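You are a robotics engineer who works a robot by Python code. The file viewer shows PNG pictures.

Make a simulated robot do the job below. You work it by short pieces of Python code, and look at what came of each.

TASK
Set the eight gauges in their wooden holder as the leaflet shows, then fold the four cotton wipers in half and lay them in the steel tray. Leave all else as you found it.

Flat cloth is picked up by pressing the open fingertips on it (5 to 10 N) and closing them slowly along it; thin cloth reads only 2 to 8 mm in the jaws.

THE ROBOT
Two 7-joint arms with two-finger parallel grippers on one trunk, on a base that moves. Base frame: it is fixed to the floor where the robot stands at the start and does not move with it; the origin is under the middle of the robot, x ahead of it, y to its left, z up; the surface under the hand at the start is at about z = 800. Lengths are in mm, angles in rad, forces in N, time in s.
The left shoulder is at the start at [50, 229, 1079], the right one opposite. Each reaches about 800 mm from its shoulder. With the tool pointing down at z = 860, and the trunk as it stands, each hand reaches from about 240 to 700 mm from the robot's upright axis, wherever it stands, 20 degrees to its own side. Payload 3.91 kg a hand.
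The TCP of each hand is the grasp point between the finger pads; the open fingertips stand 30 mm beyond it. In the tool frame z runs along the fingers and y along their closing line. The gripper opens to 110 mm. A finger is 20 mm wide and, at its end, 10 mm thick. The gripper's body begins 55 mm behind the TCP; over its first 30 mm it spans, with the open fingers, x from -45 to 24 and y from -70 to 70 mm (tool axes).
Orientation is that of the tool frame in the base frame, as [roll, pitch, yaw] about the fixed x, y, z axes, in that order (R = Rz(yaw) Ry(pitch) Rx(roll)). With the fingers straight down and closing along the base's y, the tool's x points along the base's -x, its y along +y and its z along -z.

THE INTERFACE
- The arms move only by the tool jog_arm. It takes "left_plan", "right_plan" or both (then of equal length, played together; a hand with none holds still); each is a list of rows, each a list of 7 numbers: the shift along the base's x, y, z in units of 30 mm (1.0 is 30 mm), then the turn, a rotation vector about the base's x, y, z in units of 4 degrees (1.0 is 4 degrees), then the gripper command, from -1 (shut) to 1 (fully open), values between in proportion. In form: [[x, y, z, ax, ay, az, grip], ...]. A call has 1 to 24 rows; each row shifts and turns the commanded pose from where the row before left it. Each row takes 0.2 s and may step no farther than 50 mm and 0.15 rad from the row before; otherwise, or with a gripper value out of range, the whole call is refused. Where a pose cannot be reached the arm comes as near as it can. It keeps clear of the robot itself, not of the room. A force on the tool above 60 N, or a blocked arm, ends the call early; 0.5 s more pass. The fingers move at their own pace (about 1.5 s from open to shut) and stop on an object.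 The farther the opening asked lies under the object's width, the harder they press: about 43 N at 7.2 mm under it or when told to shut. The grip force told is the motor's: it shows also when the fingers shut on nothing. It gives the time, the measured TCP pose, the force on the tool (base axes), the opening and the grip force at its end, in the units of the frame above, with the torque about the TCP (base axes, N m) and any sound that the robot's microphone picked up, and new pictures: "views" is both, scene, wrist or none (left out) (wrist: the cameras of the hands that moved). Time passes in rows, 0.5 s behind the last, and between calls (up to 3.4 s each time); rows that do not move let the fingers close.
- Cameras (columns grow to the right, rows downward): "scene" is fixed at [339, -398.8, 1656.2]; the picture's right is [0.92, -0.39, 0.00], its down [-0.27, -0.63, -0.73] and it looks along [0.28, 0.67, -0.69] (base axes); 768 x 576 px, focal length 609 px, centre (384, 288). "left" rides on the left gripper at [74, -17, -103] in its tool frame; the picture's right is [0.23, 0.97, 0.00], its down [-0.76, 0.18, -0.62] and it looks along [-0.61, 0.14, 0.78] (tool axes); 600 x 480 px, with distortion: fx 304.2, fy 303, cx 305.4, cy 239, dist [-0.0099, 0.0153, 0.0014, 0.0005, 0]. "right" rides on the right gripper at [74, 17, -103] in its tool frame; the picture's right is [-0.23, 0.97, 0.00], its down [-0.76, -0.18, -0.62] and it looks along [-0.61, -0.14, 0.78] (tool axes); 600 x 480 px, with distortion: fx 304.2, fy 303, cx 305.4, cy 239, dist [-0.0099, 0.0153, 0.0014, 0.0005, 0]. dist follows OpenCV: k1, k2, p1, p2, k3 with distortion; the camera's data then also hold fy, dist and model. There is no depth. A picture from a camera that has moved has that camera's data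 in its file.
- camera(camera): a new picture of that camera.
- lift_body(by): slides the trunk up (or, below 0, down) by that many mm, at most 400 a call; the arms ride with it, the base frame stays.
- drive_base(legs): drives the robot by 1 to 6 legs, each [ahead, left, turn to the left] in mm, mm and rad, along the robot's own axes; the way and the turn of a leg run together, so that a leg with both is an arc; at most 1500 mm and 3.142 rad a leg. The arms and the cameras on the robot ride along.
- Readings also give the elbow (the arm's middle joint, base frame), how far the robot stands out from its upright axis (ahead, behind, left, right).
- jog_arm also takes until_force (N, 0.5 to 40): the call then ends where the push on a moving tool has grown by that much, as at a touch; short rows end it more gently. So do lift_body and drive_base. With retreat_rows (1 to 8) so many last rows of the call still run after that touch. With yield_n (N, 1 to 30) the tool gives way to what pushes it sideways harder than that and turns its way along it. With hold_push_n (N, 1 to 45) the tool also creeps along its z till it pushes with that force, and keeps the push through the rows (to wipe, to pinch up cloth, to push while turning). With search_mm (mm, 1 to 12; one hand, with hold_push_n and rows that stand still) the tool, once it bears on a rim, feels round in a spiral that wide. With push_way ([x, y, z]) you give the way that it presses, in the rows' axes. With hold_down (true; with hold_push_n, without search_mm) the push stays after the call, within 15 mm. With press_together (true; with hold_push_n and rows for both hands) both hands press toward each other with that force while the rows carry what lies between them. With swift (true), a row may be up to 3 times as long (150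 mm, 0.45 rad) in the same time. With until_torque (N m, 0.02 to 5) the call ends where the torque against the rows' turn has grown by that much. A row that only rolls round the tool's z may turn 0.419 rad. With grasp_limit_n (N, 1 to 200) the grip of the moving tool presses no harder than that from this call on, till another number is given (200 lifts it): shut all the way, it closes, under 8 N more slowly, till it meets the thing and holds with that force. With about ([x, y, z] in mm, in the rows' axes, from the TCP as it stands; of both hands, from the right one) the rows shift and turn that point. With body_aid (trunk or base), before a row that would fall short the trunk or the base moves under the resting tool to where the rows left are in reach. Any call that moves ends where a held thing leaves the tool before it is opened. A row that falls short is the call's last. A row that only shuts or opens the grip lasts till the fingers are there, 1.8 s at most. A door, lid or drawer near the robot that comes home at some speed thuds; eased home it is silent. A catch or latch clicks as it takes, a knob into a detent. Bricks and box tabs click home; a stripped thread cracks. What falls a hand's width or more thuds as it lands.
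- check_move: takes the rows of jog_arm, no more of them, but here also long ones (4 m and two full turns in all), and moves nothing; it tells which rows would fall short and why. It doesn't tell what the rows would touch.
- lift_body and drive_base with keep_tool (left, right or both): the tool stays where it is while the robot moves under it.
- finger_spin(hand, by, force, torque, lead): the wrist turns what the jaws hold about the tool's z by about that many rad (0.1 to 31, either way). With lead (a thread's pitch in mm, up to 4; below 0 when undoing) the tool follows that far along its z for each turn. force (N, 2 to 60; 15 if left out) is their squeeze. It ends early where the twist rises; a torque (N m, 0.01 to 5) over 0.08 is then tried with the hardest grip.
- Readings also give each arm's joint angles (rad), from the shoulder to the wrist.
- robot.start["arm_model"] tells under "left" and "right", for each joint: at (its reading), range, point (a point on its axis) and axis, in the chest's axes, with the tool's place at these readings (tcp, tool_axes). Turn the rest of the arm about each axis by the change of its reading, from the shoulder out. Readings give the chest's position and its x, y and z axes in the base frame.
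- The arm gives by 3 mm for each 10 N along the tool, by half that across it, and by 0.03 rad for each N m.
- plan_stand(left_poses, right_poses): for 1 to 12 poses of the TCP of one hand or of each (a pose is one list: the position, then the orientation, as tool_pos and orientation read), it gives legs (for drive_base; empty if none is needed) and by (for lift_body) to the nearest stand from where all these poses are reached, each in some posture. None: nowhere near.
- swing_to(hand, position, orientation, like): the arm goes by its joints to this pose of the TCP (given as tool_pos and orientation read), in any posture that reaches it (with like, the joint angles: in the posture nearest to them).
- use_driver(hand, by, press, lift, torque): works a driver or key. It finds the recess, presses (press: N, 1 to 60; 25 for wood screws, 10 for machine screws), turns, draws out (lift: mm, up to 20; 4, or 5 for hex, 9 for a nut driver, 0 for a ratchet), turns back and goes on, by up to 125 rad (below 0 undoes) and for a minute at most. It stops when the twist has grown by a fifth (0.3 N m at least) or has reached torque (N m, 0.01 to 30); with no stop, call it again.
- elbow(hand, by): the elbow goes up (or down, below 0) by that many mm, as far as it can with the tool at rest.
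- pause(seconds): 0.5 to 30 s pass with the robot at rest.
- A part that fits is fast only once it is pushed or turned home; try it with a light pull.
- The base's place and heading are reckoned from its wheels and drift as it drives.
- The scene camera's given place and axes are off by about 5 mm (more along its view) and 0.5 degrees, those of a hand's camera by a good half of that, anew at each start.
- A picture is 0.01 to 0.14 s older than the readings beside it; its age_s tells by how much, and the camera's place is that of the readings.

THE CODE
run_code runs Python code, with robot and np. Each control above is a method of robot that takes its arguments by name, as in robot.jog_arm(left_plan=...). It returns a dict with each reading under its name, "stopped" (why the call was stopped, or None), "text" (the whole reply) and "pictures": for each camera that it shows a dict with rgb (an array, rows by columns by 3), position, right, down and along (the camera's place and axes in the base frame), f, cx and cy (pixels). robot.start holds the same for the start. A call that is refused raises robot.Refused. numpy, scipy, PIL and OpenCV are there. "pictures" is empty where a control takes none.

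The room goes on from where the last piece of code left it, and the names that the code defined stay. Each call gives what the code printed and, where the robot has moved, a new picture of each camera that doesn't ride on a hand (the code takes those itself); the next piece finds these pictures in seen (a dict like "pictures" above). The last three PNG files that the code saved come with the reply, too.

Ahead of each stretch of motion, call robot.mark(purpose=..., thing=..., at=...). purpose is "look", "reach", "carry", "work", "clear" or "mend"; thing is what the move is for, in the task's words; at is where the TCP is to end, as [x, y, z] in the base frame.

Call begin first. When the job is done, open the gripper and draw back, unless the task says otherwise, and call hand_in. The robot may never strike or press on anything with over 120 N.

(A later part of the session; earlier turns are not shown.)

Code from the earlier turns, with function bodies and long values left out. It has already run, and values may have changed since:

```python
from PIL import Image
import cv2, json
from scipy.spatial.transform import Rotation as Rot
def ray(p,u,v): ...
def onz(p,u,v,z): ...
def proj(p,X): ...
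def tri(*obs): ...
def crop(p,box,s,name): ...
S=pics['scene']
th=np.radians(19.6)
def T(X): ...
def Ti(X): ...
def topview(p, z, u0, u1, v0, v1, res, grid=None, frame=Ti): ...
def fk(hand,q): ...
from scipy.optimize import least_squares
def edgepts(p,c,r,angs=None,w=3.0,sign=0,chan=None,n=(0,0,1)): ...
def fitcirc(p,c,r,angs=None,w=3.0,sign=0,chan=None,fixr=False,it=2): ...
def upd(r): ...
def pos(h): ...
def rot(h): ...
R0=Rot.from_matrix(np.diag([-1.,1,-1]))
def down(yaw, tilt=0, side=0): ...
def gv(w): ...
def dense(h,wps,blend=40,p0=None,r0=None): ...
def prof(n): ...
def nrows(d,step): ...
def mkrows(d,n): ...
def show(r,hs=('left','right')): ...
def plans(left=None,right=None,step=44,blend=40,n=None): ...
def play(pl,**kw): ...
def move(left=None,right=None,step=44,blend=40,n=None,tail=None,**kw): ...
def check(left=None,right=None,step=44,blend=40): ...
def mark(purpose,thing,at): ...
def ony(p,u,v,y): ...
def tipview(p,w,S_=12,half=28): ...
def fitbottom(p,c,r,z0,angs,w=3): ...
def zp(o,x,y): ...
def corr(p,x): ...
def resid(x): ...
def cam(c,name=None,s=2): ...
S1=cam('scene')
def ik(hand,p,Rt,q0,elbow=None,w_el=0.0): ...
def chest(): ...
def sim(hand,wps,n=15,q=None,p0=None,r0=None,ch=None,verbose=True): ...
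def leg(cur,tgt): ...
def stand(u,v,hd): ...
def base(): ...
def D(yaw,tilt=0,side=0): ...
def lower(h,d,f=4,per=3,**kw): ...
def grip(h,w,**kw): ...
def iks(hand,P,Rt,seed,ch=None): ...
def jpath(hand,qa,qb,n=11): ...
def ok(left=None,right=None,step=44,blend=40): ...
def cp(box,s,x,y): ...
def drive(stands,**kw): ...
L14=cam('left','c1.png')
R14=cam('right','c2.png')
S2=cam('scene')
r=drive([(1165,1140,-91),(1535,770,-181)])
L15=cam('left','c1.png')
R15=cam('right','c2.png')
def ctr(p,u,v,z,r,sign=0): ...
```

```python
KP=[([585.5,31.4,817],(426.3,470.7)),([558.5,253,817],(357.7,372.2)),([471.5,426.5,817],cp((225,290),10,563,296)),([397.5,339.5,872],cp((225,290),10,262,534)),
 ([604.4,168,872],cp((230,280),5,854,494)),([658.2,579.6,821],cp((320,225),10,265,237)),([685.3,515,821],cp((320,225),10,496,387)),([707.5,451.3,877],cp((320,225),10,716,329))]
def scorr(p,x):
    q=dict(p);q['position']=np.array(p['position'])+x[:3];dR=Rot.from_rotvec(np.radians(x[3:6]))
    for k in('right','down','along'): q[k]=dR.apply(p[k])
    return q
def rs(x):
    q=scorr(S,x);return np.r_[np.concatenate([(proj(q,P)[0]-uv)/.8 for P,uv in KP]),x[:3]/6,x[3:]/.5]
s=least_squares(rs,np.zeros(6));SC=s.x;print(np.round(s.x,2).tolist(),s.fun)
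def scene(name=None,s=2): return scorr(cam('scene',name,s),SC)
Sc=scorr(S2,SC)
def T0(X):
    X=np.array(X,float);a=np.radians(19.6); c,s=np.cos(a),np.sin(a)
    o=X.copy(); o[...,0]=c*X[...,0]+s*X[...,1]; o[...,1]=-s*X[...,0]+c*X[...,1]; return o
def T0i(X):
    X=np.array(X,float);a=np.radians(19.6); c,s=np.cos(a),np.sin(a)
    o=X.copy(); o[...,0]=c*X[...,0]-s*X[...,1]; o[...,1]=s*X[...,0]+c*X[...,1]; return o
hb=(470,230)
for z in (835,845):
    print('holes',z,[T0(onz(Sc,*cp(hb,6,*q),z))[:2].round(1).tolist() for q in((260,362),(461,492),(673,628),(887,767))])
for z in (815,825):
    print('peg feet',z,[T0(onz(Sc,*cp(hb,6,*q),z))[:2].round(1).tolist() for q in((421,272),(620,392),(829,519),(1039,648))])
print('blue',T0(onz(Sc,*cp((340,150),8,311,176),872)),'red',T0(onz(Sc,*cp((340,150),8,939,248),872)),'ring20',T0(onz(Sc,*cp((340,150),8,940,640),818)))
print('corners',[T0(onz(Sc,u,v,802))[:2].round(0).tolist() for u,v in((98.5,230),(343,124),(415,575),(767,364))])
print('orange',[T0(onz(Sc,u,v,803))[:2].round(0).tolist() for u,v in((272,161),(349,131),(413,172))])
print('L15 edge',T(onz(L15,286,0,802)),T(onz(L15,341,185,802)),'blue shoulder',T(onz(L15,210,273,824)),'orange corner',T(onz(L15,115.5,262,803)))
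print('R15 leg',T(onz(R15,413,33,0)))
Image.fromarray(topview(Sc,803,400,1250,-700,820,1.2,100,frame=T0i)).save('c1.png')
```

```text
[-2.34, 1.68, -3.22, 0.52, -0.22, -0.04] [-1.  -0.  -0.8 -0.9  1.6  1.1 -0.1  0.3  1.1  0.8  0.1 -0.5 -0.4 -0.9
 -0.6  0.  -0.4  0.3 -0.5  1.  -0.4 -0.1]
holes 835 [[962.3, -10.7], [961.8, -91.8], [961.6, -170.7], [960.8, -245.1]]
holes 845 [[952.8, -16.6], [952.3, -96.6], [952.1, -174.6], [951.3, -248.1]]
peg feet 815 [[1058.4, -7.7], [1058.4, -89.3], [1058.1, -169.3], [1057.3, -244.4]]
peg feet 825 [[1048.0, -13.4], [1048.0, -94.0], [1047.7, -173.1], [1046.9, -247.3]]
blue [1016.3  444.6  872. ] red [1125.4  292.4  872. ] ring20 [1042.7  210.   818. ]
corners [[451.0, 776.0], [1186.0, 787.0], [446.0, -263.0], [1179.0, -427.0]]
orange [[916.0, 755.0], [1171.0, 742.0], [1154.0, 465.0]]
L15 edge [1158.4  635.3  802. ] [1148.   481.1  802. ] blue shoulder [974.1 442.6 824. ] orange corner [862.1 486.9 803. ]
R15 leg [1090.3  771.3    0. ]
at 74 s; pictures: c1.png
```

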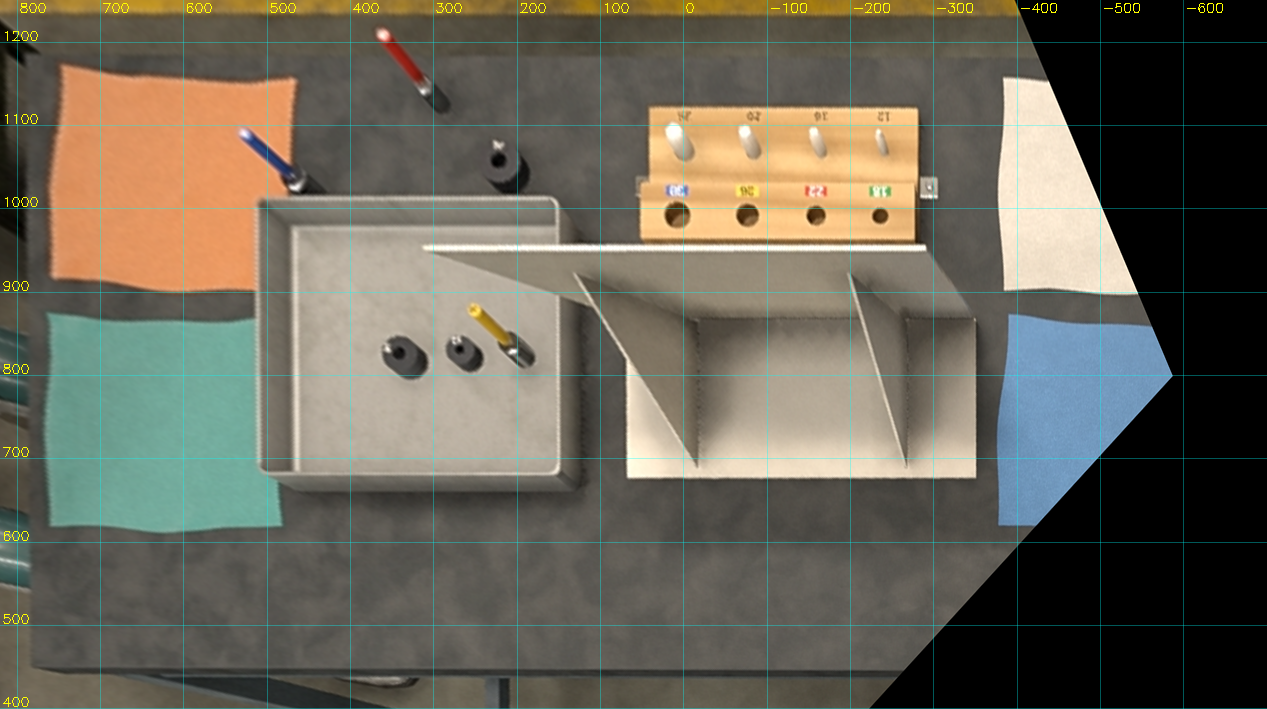

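```python
OFF=np.zeros(2)
def T(X):
    X=np.array(X,float); c,s=np.cos(th),np.sin(th)
    o=X.copy(); o[...,0]=c*X[...,0]+s*X[...,1]+OFF[0]; o[...,1]=-s*X[...,0]+c*X[...,1]+OFF[1]; return o
def Ti(X):
    X=np.array(X,float).copy();X[...,0]-=OFF[0];X[...,1]-=OFF[1]; c,s=np.cos(th),np.sin(th)
    o=X.copy(); o[...,0]=c*X[...,0]-s*X[...,1]; o[...,1]=s*X[...,0]+c*X[...,1]; return o
_tv=topview
def topview(p,z,u0,u1,v0,v1,res,grid=None,frame=None): return _tv(p,z,u0,u1,v0,v1,res,grid,frame or Ti)
def register(P_odo,P_tab,angle=None):
    global th,OFF
    A=np.array(P_odo,float)[:,:2];B=np.array(P_tab,float)[:,:2]
    if angle is None:
        a=A-A.mean(0);b_=B-B.mean(0);angle=np.arctan2((b_[:,0]*a[:,1]-b_[:,1]*a[:,0]).sum(),(a*b_).sum())
    th=angle;OFF=np.zeros(2);OFF=(B-T(A)).mean(0)
    print('th',np.degrees(th),'OFF',OFF,'res',(T(A)-B).round(1).tolist(),'base',T(base()[:2]),np.degrees(base()[2]-th))
register([onz(L15,210,273,824)],[[1015,444]],np.radians(16.1))
mark('carry','plug gauge 18 and ring gauge 25',Ti([1085,-290,975]))
r=drive([(1440,-60,-180)])
L16=cam('left','c1.png');R16=cam('right','c2.png')
```

```text
th 16.1 OFF [ 69.8 -57.2] res [[0.0, 0.0]] base [1533.9  791.5] -181.57021123378172
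[[82.18, 852.78, 0.03]]
t 82.3 stopped: None
  left [1059.6   37.4  974. ] T [1098.2 -315.1  974. ] yaw/tilt/side [-104.    -0.     0.1] F [0.1, -0.2, -0.5] w 13.0 gf 27.7 q [1.61, 1.06, -1.31, 2.19, 1.77, -1.8, 2.2] elb [1261.8, -173.1, 1090.9]
  right [927.1 525.2 970.6] T [1106.1  190.3  970.6] yaw/tilt/side [-164.3    0.1   -0.1] F [-0.1, 0.0, -2.6] w 56.7 gf 26.2 q [1.86, 1.23, -1.59, 2.22, 1.8, -1.71, 1.02] elb [1026.9, 805.1, 1114.0]
  base [1333.0, 359.2, -2.854] chest z 1078.9 | 
base T [1450.1  -81.8] -179.62215473033694 [410.0, 300.0, 550.0, 580.0]
at 82 s; pictures: scene, c1.png, c2.png
```

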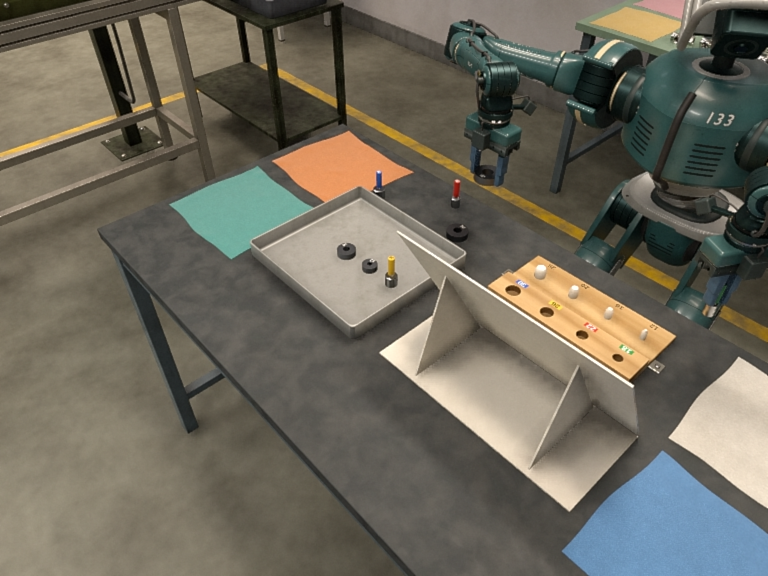

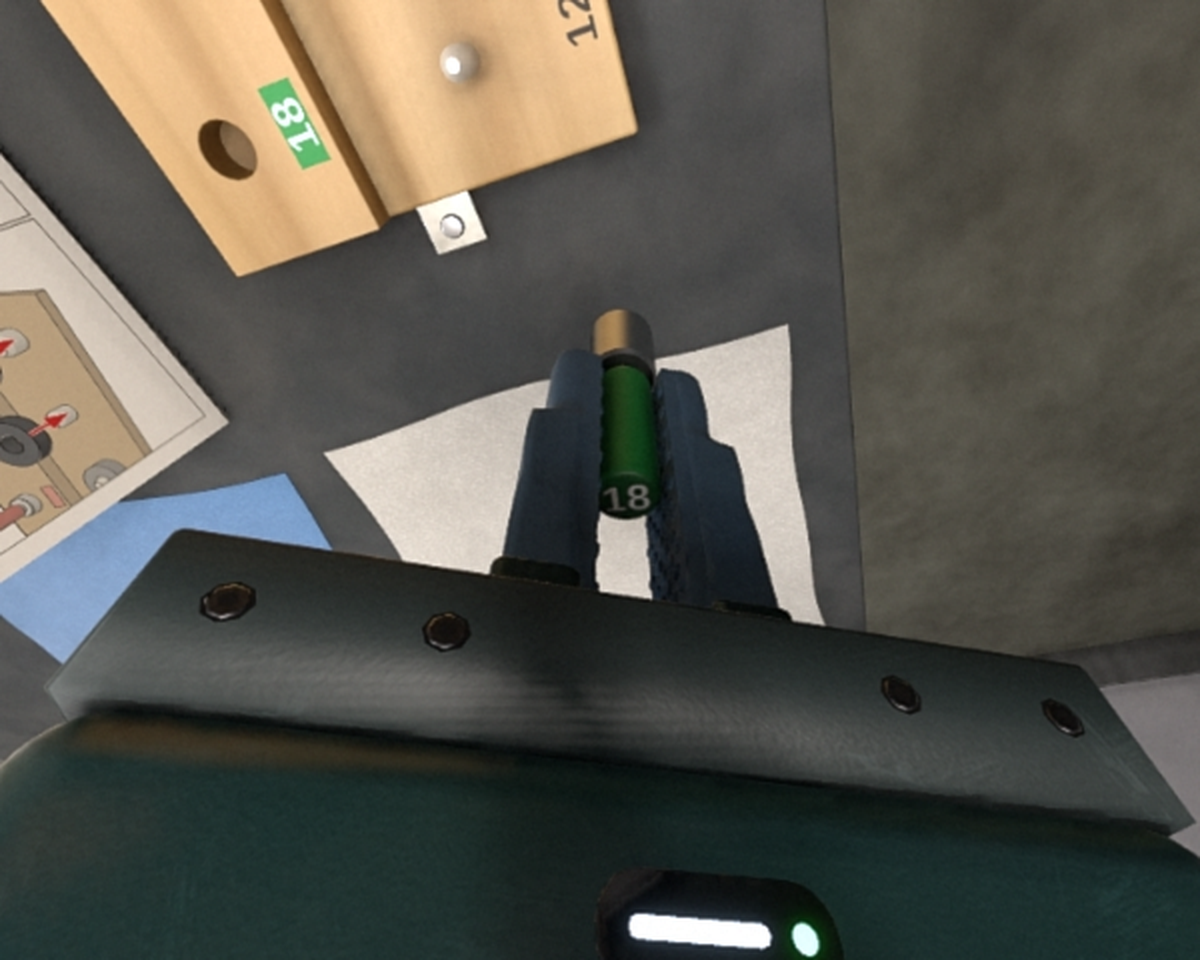

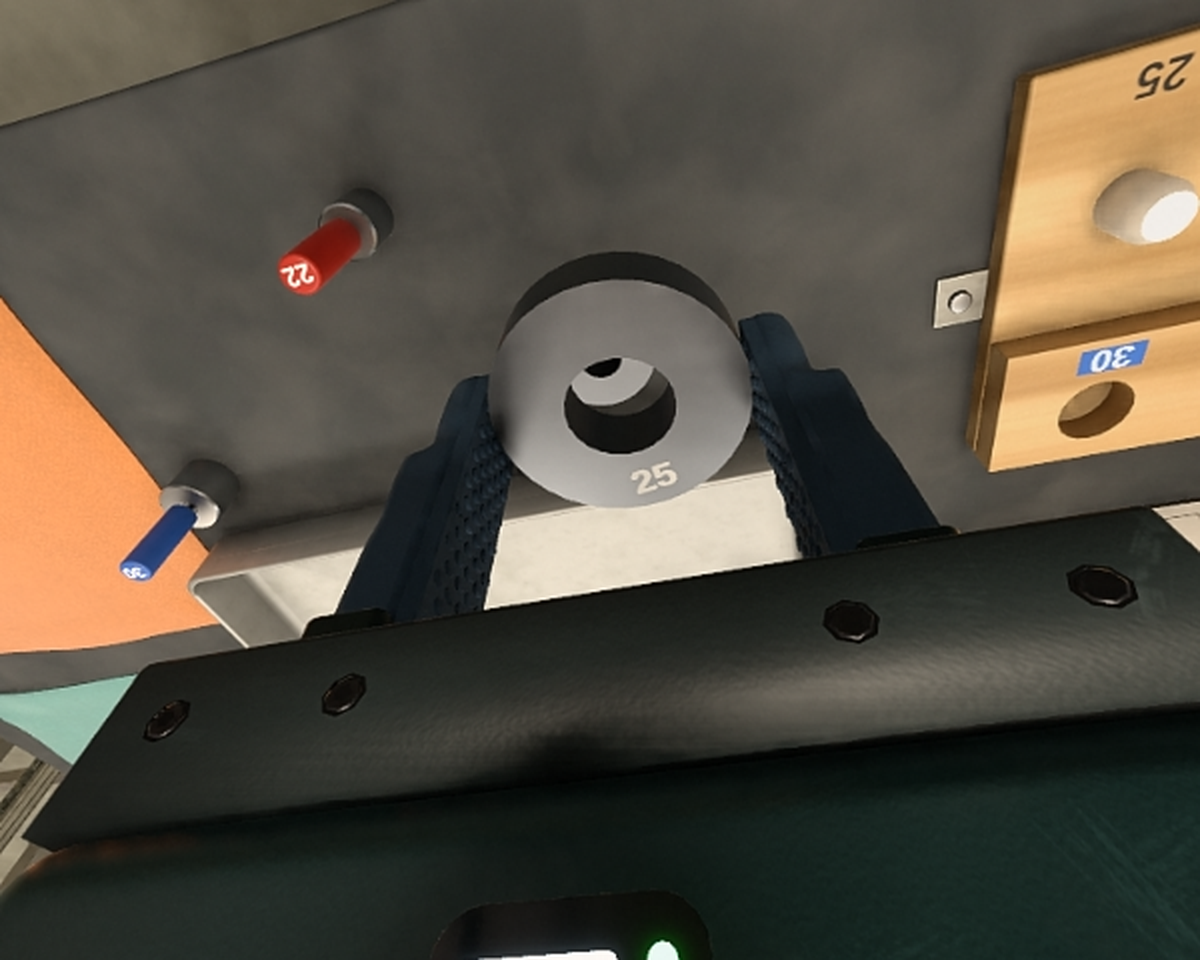

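```python
register([onz(R16,150,137,872),onz(R16,67.5,285.5,872),onz(L16,225.5/1,0,802)*0+onz(L16,226,113,805)],[[1125.4,292.4],[1016.3,444.6],T0(onz(Sc,*cp(hb,6,1124,818),805))[:2]])
for z in (830,840,850): print(z,T(onz(L16,114,75,z)),T(onz(R16,548,205,z)))
print('leaflet corner',T(onz(L16,114,211,804)))
mask=np.ones((480,600),np.uint8)
for poly in ([(0,480),(0,380),(22,345),(88,264),(245,286),(266,204),(279,174),(296,174),(298,153),(325,153),(328,184),(350,186),(370,222),(395,310),(541,332),(600,410),(600,480)],):
    cv2.fillPoly(mask,[np.array(poly)],0)
g_=np.array([[868-150*a,-348+420*b_,803+260*a] for a in np.linspace(0,1,9) for b_ in np.linspace(0,1,13)])
G_=Ti(g_)
def vcam(ref,P,Rt):
    q=dict(ref);dR=Rt*ref['rot'].inv();q['position']=P+dR.apply(ref['position']-ref['tcp'])
    for k in('right','down','along'): q[k]=dR.apply(ref[k])
    q['tcp']=P;q['rot']=Rt;return q
def F(yaw=0,tilt=0,side=0): return D(180+yaw,tilt,side)
res=[]
p0=T(pos('left'));p1=np.array([955,-248,925])
for u in range(860,1130,30):
 for v in range(-340,40,40):
  for z in range(960,1200,40):
   for yaw in (-20,0,20,40,60):
    for tilt in (0,15,30,45,60):
        if u-(868-(min(z-70,1063)-803)*.577)<90: continue
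        q=vcam(L16,Ti([u,v,z]),F(yaw,tilt));uv=proj(q,G_)
        okk=(uv[:,0]>2)&(uv[:,0]<597)&(uv[:,1]>2)&(uv[:,1]<477)
        vis=okk.copy();vis[okk]=mask[uv[okk,1].astype(int),uv[okk,0].astype(int)]>0
        if vis.mean()>.93:
            area=cv2.contourArea(uv[[0,12,-1,-13]].astype(np.float32))
            P=np.array([u,v,z]);cost=max(np.linalg.norm(P-p0),(F(yaw,tilt)*rot('left').inv()).magnitude()*330)+max(np.linalg.norm(P-p1),(F(yaw,tilt)*F(0).inv()).magnitude()*330)
            res.append((round(vis.mean(),2),int(area),int(cost),u,v,z,yaw,tilt))
print(len(res))
for x in sorted(res,key=lambda x:-(x[1]/1000-x[2]/15+x[0]*300))[:12]: print(x)
```

```text
th 16.034982695945136 OFF [ 62.5 -58.1] res [[-0.4, -1.0], [0.2, -0.7], [0.2, 1.7]] base [1442.8  -81.1] -179.55713742628208
830 [ 967.4 -241.1  830. ] [972.4  -4.1 830. ]
840 [ 973.3 -241.1  840. ] [980.7   3.4 840. ]
850 [ 979.2 -241.1  850. ] [989.  11. 850.]
leaflet corner [ 865.9 -349.8  804. ]
0
at 82 s; pictures: none, as the robot has not moved
```

```python
res=[]
for u in range(900,1230,40):
 for v in range(-380,40,40):
  for z in range(960,1300,40):
   for yaw in (-40,-20,0,20,40,60):
    for tilt in (0,15,30,45,60,75):
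        q=vcam(L16,Ti([u,v,z]),F(yaw,tilt));uv=proj(q,G_)
        okk=(uv[:,0]>2)&(uv[:,0]<597)&(uv[:,1]>2)&(uv[:,1]<477)
        vis=okk.copy();vis[okk]=mask[uv[okk,1].astype(int),uv[okk,0].astype(int)]>0
        if vis.mean()>.8:
            area=cv2.contourArea(uv[[0,12,-1,-13]].astype(np.float32))
            P=np.array([u,v,z]);cost=max(np.linalg.norm(P-p0),(F(yaw,tilt)*rot('left').inv()).magnitude()*330)+max(np.linalg.norm(P-p1),(F(yaw,tilt)*F(0).inv()).magnitude()*330)
            res.append((float(round(vis.mean(),2)),int(area),int(cost),u,v,z,yaw,tilt))
print(len(res))
for x in sorted(res,key=lambda x:-(x[1]/1000-x[2]/15+x[0]*300))[:14]: print(x)
print()
for x in sorted(res,key=lambda x:-x[0])[:10]: print(x)
```

```text
2308
(0.85, 109776, 696, 900, -140, 1120, -20, 15)
(0.8, 116767, 718, 900, -100, 1120, -20, 15)
(0.89, 89157, 717, 900, -180, 1160, -20, 15)
(0.85, 94081, 619, 900, -140, 1160, 0, 15)
(0.86, 99318, 750, 900, -100, 1160, -20, 15)
(0.89, 85199, 674, 900, -60, 1160, 0, 15)
(0.87, 93891, 731, 900, -140, 1160, -20, 15)
(0.82, 99469, 605, 900, -180, 1160, 0, 15)
(0.86, 89385, 638, 900, -100, 1160, 0, 15)
(0.82, 103800, 680, 900, -180, 1120, -20, 15)
(0.81, 102906, 653, 940, -60, 1120, 0, 30)
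(0.88, 84936, 710, 900, -220, 1160, -20, 15)
(0.89, 81126, 708, 900, -260, 1160, -20, 15)
(0.82, 98552, 671, 900, -220, 1120, -20, 15)

(1.0, 42721, 761, 1180, -380, 1200, 0, 30)
(1.0, 40690, 791, 1180, -380, 1240, 0, 30)
(1.0, 35347, 814, 1220, -380, 1240, 0, 30)
(1.0, 33819, 844, 1220, -380, 1280, 0, 30)
(0.99, 37092, 776, 1140, -380, 1280, 0, 15)
(0.99, 44935, 733, 1180, -380, 1160, 0, 30)
(0.99, 38819, 823, 1180, -380, 1280, 0, 30)
(0.99, 38774, 760, 1220, -380, 1160, 0, 30)
(0.99, 36994, 786, 1220, -380, 1200, 0, 30)
(0.98, 41591, 760, 1100, -380, 1280, 0, 15)
at 82 s; pictures: none, as the robot has not moved
```

```python
w=[(Ti([915,-160,1160]),F(0,20))]
if ok(w):
    mark('look','leaflet',w[-1][0])
    r=move(w)
L17=cam('left','c1.png')
def leafview(p,res=.33,m=15):
    a=np.arange(300+m,-m,-res);b_=np.arange(-m,420+m,res)
    A,B=np.meshgrid(a,b_,indexing='ij')
    X=Ti(np.stack([866-A*.5,-349+B,804+A*.866],-1).reshape(-1,3))
    uv=proj(p,X).reshape(A.shape+(2,)).astype(np.float32)
    return cv2.remap(p['rgb'],uv[...,0],uv[...,1],cv2.INTER_CUBIC)
Image.fromarray(leafview(L17)).save('c2.png')
```

```text
t 84.6 stopped: None
  left [ 847.1  137.6 1159.5] T [ 914.6 -159.9 1159.5] yaw/tilt/side [-163.8   20.     0.1] F [0.3, 0.3, -0.6] w 13.0 gf 28.5 q [2.03, 0.32, -1.4, 1.29, 1.61, -1.79, 0.98] elb [1115.0, -26.2, 1213.9]
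  base [1333.0, 359.1, -2.854] chest z 1079.0 | left joints allow a turn about the tool's z of: [3.84, -1.92]
at 85 s; pictures: scene, c1.png, c2.png
```

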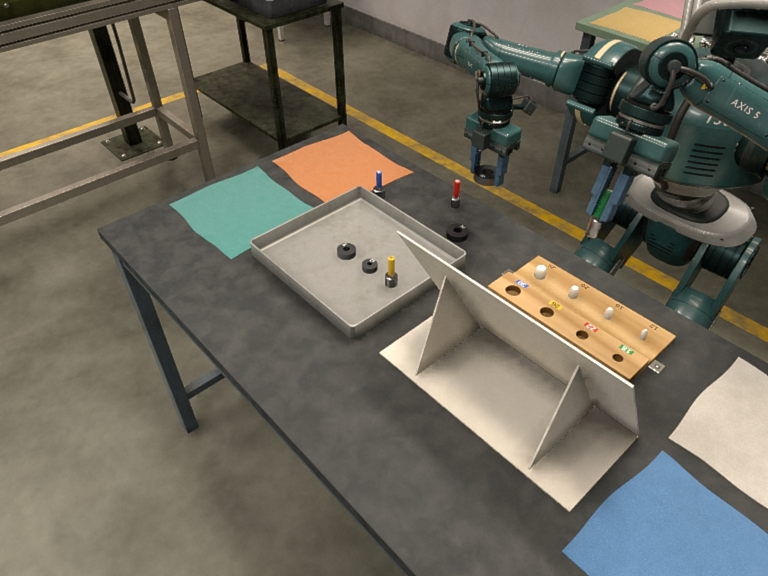

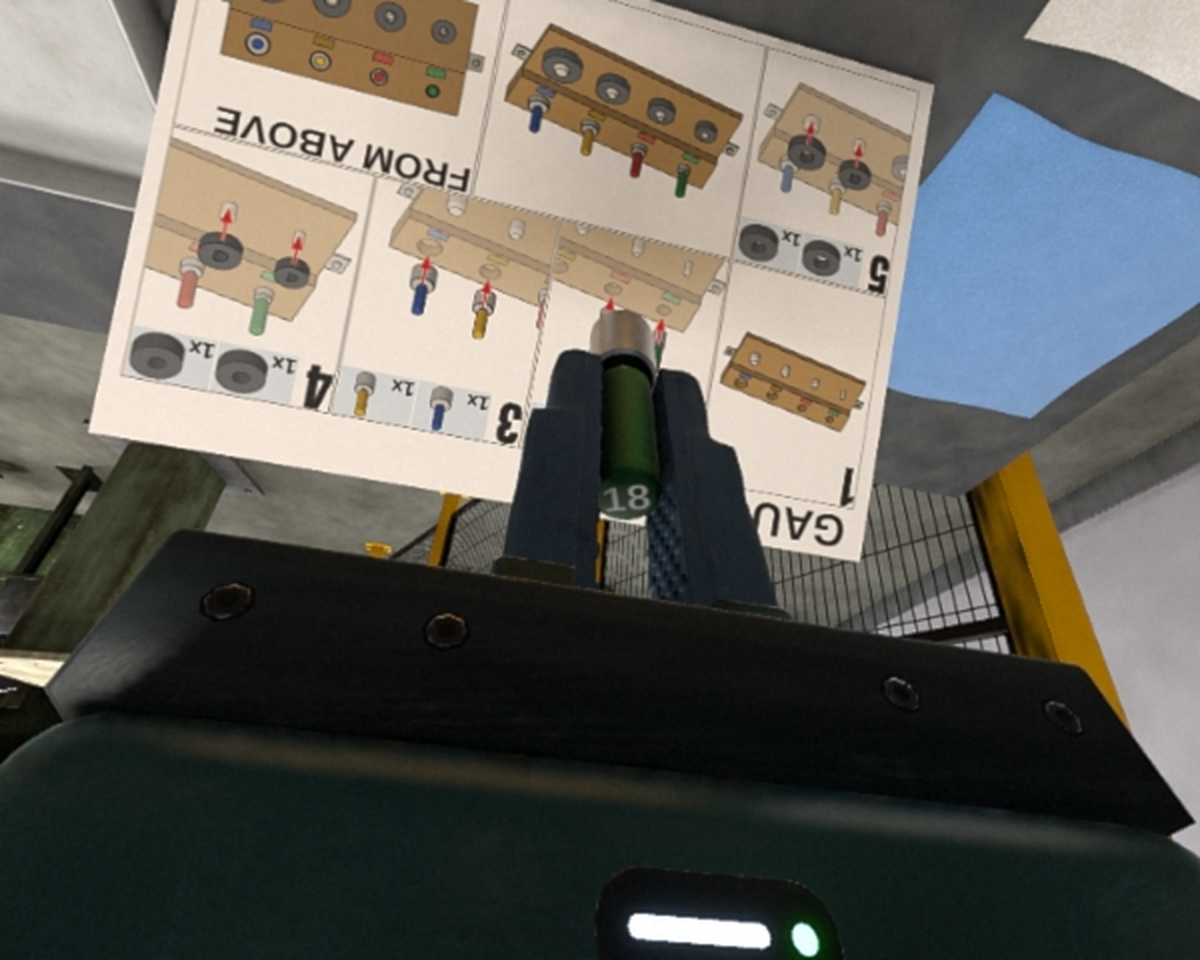

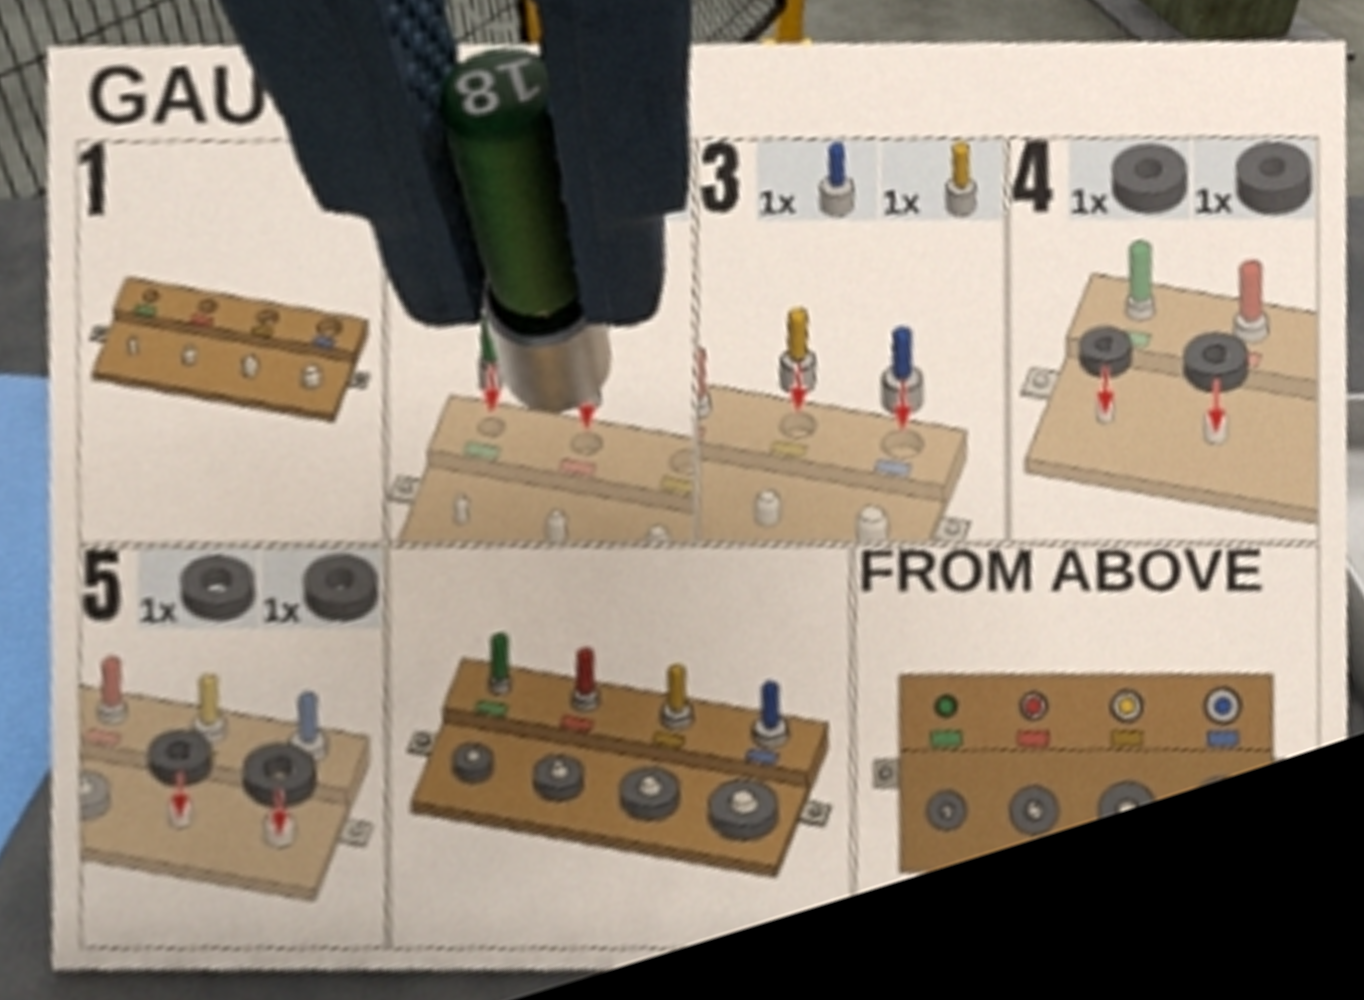

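```python
wl=[(Ti([968,-243,1000]),F(0,0)),(Ti([968,-243,940]),F(0,0))]
wr=[(Ti([1112,125,900]),F(0)),(Ti([1115,120,841]),F(0))]
if ok(wl,wr):
    mark('carry','plug gauge 18',wl[-1][0])
    r=move(wl,wr,step=40)
L18=cam('left','c1.png');R18=cam('right','c2.png')
crop(L18,(240,80,380,240),6,'c3.png')
for z in (824,828,832):
    print(z,fitcirc(L16,onz(L16,114,75,z),10,sign=1,w=4),fitcirc(L18,Ti([968,-243,z]),10,sign=1,w=9,it=3))
```

```text
t 86.6 stopped: None
  left [922.1  71.8 939.3] T [ 968.5 -243.8  939.3] yaw/tilt/side [-164.     0.1   -0.2] F [0.3, 0.0, -0.2] w 13.0 gf 28.0 q [1.65, 0.67, -1.52, 1.7, 1.64, -1.66, 1.03] elb [1155.9, -117.1, 1100.2]
  right [962.7 461.8 840.8] T [1115.3  119.8  840.8] yaw/tilt/side [-163.8    0.1   -0. ] F [-0.3, -0.2, -2.5] w 56.7 gf 25.5 q [1.57, 1.03, -1.76, 2.31, 1.44, -1.43, 1.3] elb [979.1, 759.2, 1075.0]
  base [1333.0, 359.1, -2.854] chest z 1079.3 | left joints allow a turn about the tool's z of: [4.014, -1.92] / right joints allow a turn about the tool's z of: [1.571, -4.189]
824 (array([916.6,  73.2, 824. ]), 9.95, 0.07, 72) (array([917.4,  75.4, 824. ]), 9.94, 0.05, 72)
828 (array([918.9,  73.9, 828. ]), 9.79, 0.06, 72) (array([918.8,  76.1, 828. ]), 9.76, 0.05, 72)
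832 (array([921.2,  74.5, 832. ]), 9.63, 0.07, 72) (array([920.1,  76.7, 832. ]), 9.57, 0.04, 72)
at 87 s; pictures: scene, c1.png, c2.png, c3.png
```

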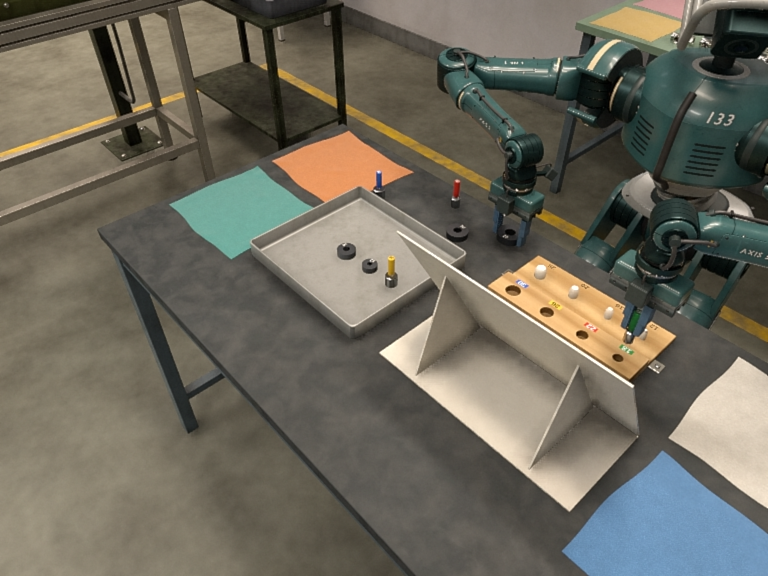

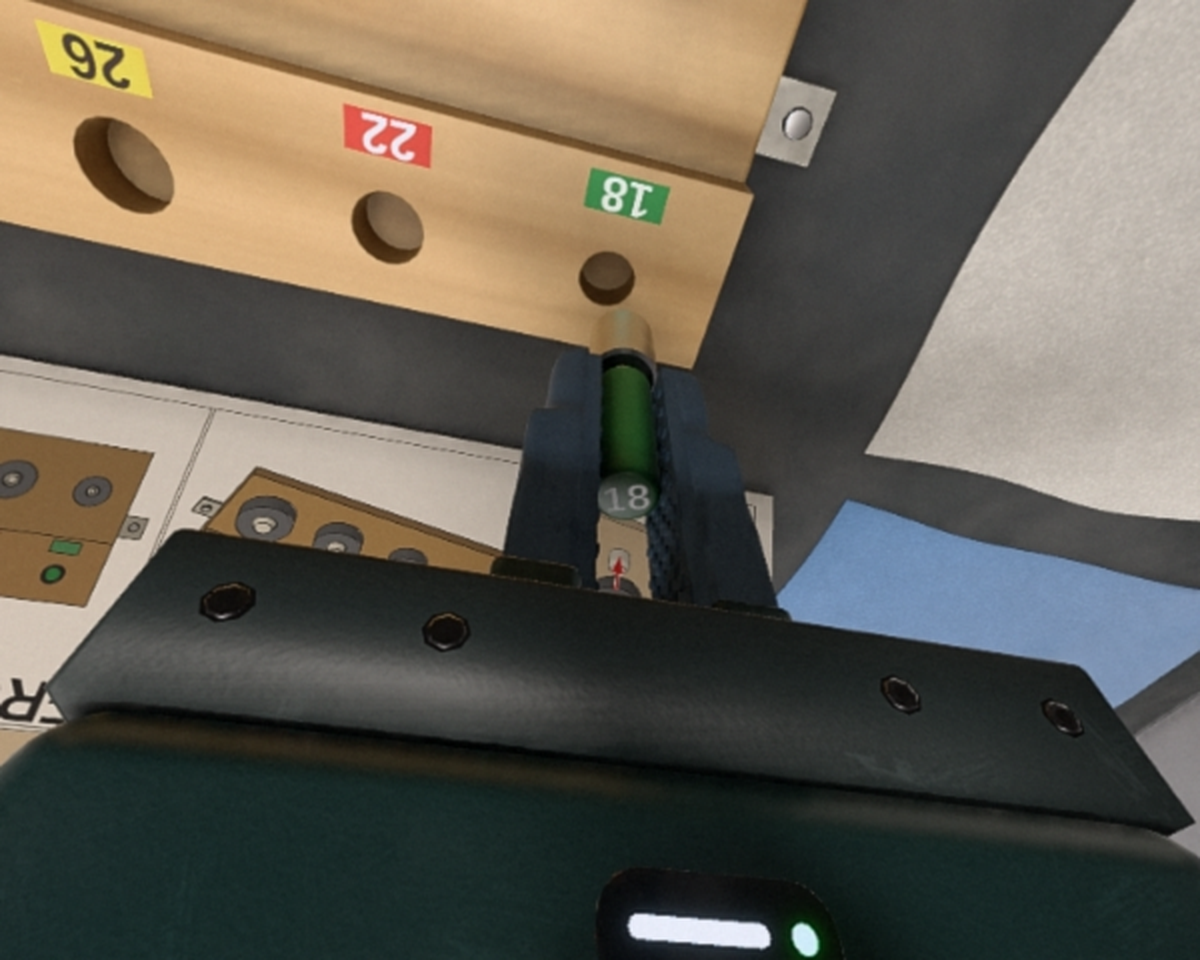

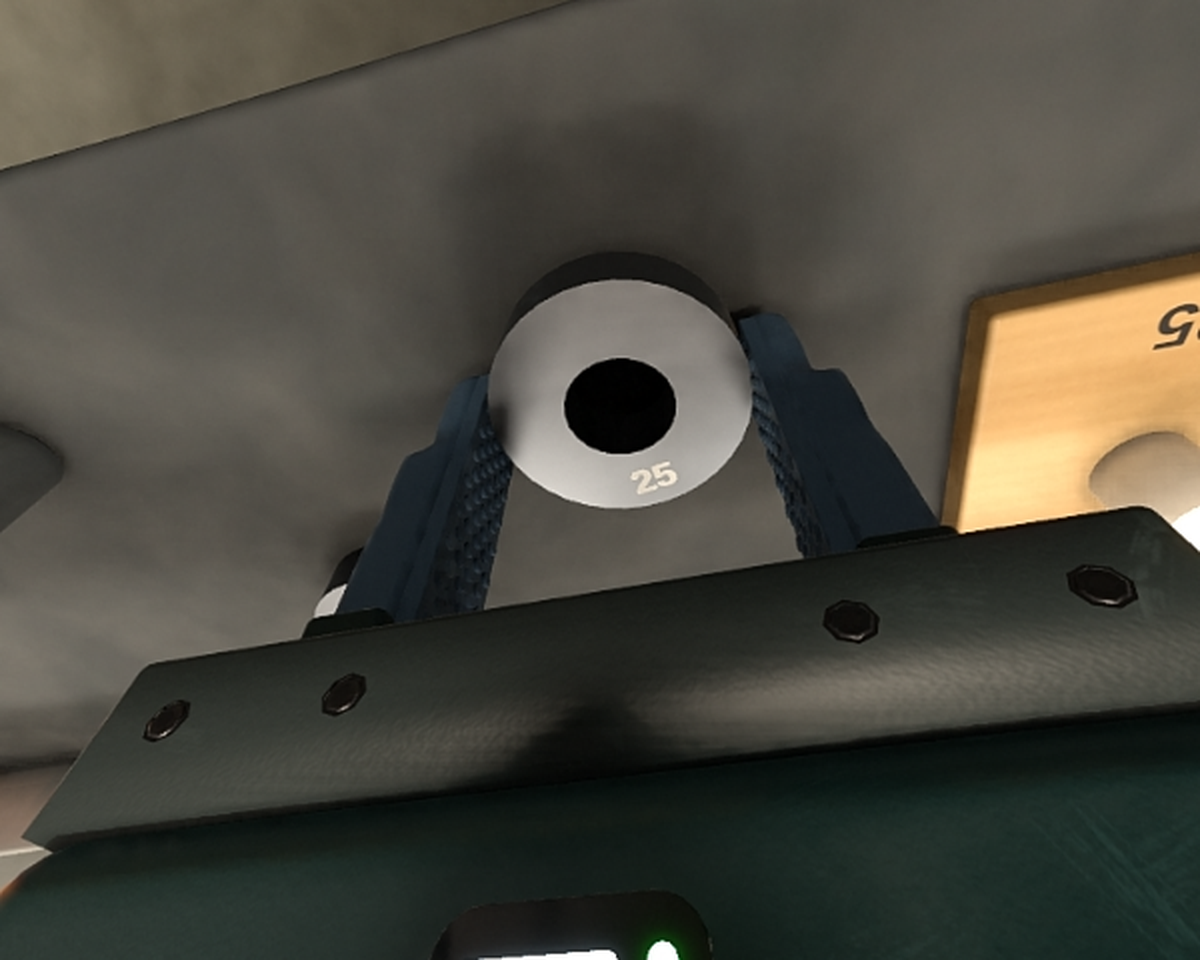

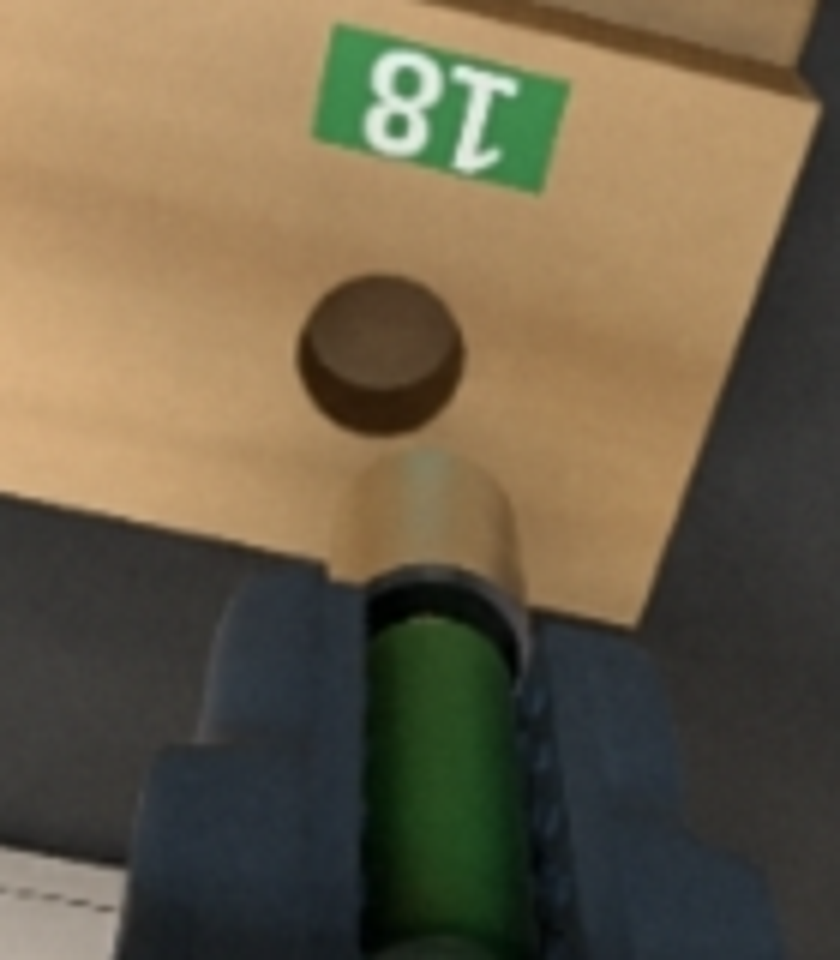

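```python
for z in (824,828,832):
    H=[fitcirc(L18,onz(L18,u,v,z),r_,sign=1,w=5,it=3) for u,v,r_ in((303.5,139,10),(194,113.5,12),(62,82,14))]
    sc=[T0(onz(Sc,*cp(hb,6,*q),z)) for q in((887,767),(673,628),(461,492))]
    print(z,[(T(h[0])[:2].round(1).tolist(),h[1]) for h in H],np.linalg.norm(H[0][0]-H[2][0]),np.linalg.norm(sc[0]-sc[2]))
def toolcam(p):
    # the same picture with the camera given in a frame at the TCP: x away from the camera side, z up along the tool
    return vcam(p,np.zeros(3),R0)
def overlay(p,circles,box,s,name=None):
    im=np.array(Image.fromarray(p['rgb']).crop(box).resize(((box[2]-box[0])*s,(box[3]-box[1])*s),Image.BICUBIC))
    for c,r_ in circles:
        a=np.radians(np.arange(0,360,10));uv=proj(p,np.array(c)+r_*np.stack([np.cos(a),np.sin(a),0*a],1))
        for q in (uv-box[:2]+.5)*s: cv2.circle(im,(int(q[0]),int(q[1])),2,(255,0,255),-1)
    if name: Image.fromarray(im).save(name)
    return im
t16=toolcam(L16)
print('plug bottom',fitcirc(t16,[0,0,-60.5],9,angs=np.arange(110,250,4),sign=-1,w=3,fixr=True),'top',onz(t16,313.3,248.7,8))
overlay(t16,[([0,0,-61],9),([0,0,-41],9),([0,0,8],7)],(270,140,360,270),8,'c1.png');
```

```text
824 [([965.0, -239.1], 9.94), ([965.1, -162.1], 12.05), ([965.2, -79.6], 14.13)] 159.4482861501329 155.401788064159
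828 [([966.5, -238.8], 9.76), ([966.6, -163.3], 11.83), ([966.6, -82.3], 13.87)] 156.49294141428564 154.65194569862345
832 [([968.0, -238.5], 9.57), ([968.0, -164.4], 11.6), ([968.1, -85.0], 13.6)] 153.5338000578776 153.90210333308792
plug bottom (array([  0.5,  -1.4, -60.5]), 9.0, 0.32, 32) top [0.8 0.8 8. ]
at 87 s; pictures: c1.png
```

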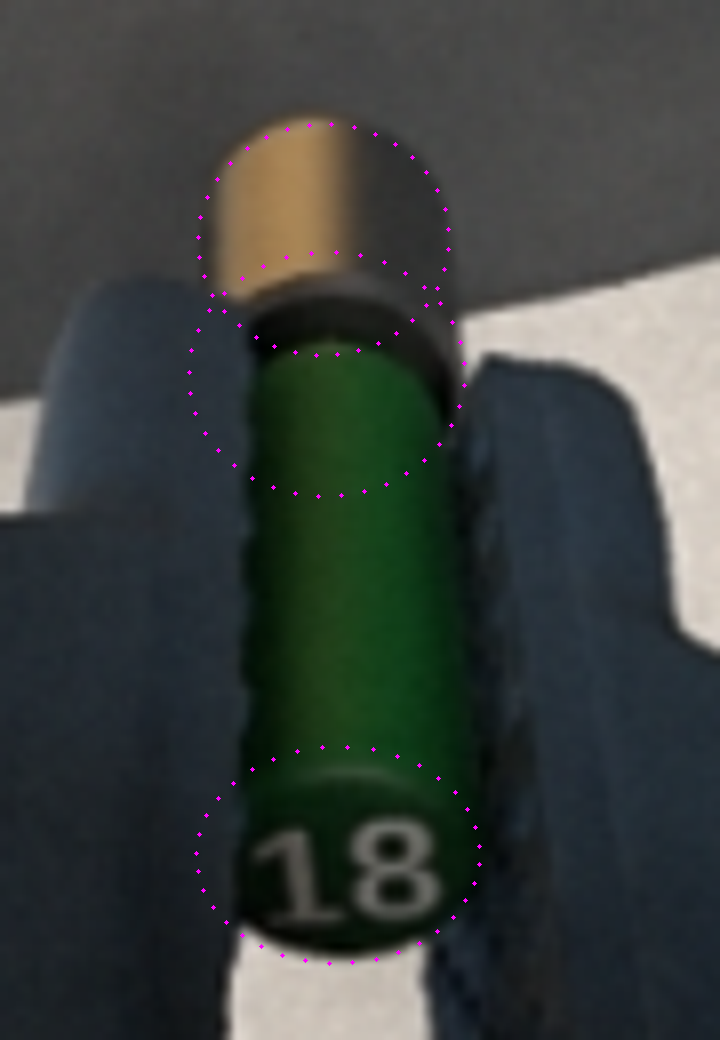

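```python
mark('carry','ring gauge 25',Ti([1115,120,832]))
r=lower('right',14)
z25=pos('right')[2];P25=pos('right').copy()
if r['stopped']:
    mark('clear','ring gauge 25',Ti([1115,120,880]))
    r=grip('right',74)
    h18=fitcirc(L18,onz(L18,303.5,139,831),10,sign=1,w=5,it=3)[0];print(h18)
    wl=[([h18[0],h18[1],915],F(0)),([h18[0],h18[1],898],F(0))]
    wr=[(Ti([1115,121,900]),None,74),(Ti([1120,215,925]),F(0),55),(Ti([1125,292,922]),F(0),46)]
    if ok(wl,wr):
        mark('carry','plug gauge 18',[h18[0],h18[1],878])
        r=move(wl,wr,step=36)
        print(pos('left')-h18)
L19=cam('left','c1.png');R19=cam('right','c2.png')
crop(R19,(240,110,380,270),6,'c3.png')
```

```text
t 88.1 stopped: stopped in row 5 (right hand): the force on the tool changed by as much as was asked; the commanded pose now lies on the row's line, as far along as the tool got
  right [962.3 462.  832.7] T [1115.   120.1  832.7] yaw/tilt/side [-163.8    0.1   -0. ] F [0.0, 0.0, -2.1] w 56.7 gf 25.4 q [1.55, 1.02, -1.77, 2.31, 1.41, -1.42, 1.3] elb [978.0, 758.0, 1070.9]
  base [1333.0, 359.1, -2.854] chest z 1079.2 | right joints allow a turn about the tool's z of: [1.745, -4.189] / stopped in row 5 (right hand): the force on the tool changed by as much as was asked; the commanded pose now lies on the row's line, as far along as the tool got
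t 89.1 stopped: None
  right [962.2 462.1 832.7] T [1114.9  120.2  832.7] yaw/tilt/side [-163.8    0.1   -0. ] F [0.0, -0.2, 0.4] w 73.7 gf 0.1 q [1.55, 1.02, -1.77, 2.31, 1.41, -1.42, 1.3] elb [978.0, 758.0, 1070.9]
  base [1333.0, 359.1, -2.854] chest z 1079.3 | right joints allow a turn about the tool's z of: [1.745, -4.189]
[919.7  76.6 831. ]
t 91.2 stopped: None
  left [919.5  76.2 897.6] T [ 967.3 -238.9  897.6] yaw/tilt/side [-163.9    0.1   -0.2] F [0.4, 0.2, -0.1] w 13.0 gf 28.0 q [1.57, 0.66, -1.54, 1.7, 1.57, -1.59, 1.03] elb [1153.2, -115.1, 1080.0]
  right [925.  630.  921.5] T [1125.5  291.8  921.5] yaw/tilt/side [-164.2   -0.3    0. ] F [-0.2, 0.0, 0.0] w 46.7 gf 0.2 q [1.68, 1.58, -1.56, 2.22, 1.65, -1.67, 0.66] elb [1117.8, 857.1, 1081.1]
  base [1333.0, 359.1, -2.854] chest z 1079.3 | left joints allow a turn about the tool's z of: [4.014, -1.92] / right joints allow a turn about the tool's z of: [2.269, -3.665]
[-0.2 -0.4 66.6]
at 91 s; pictures: scene, c1.png, c2.png, c3.png
```

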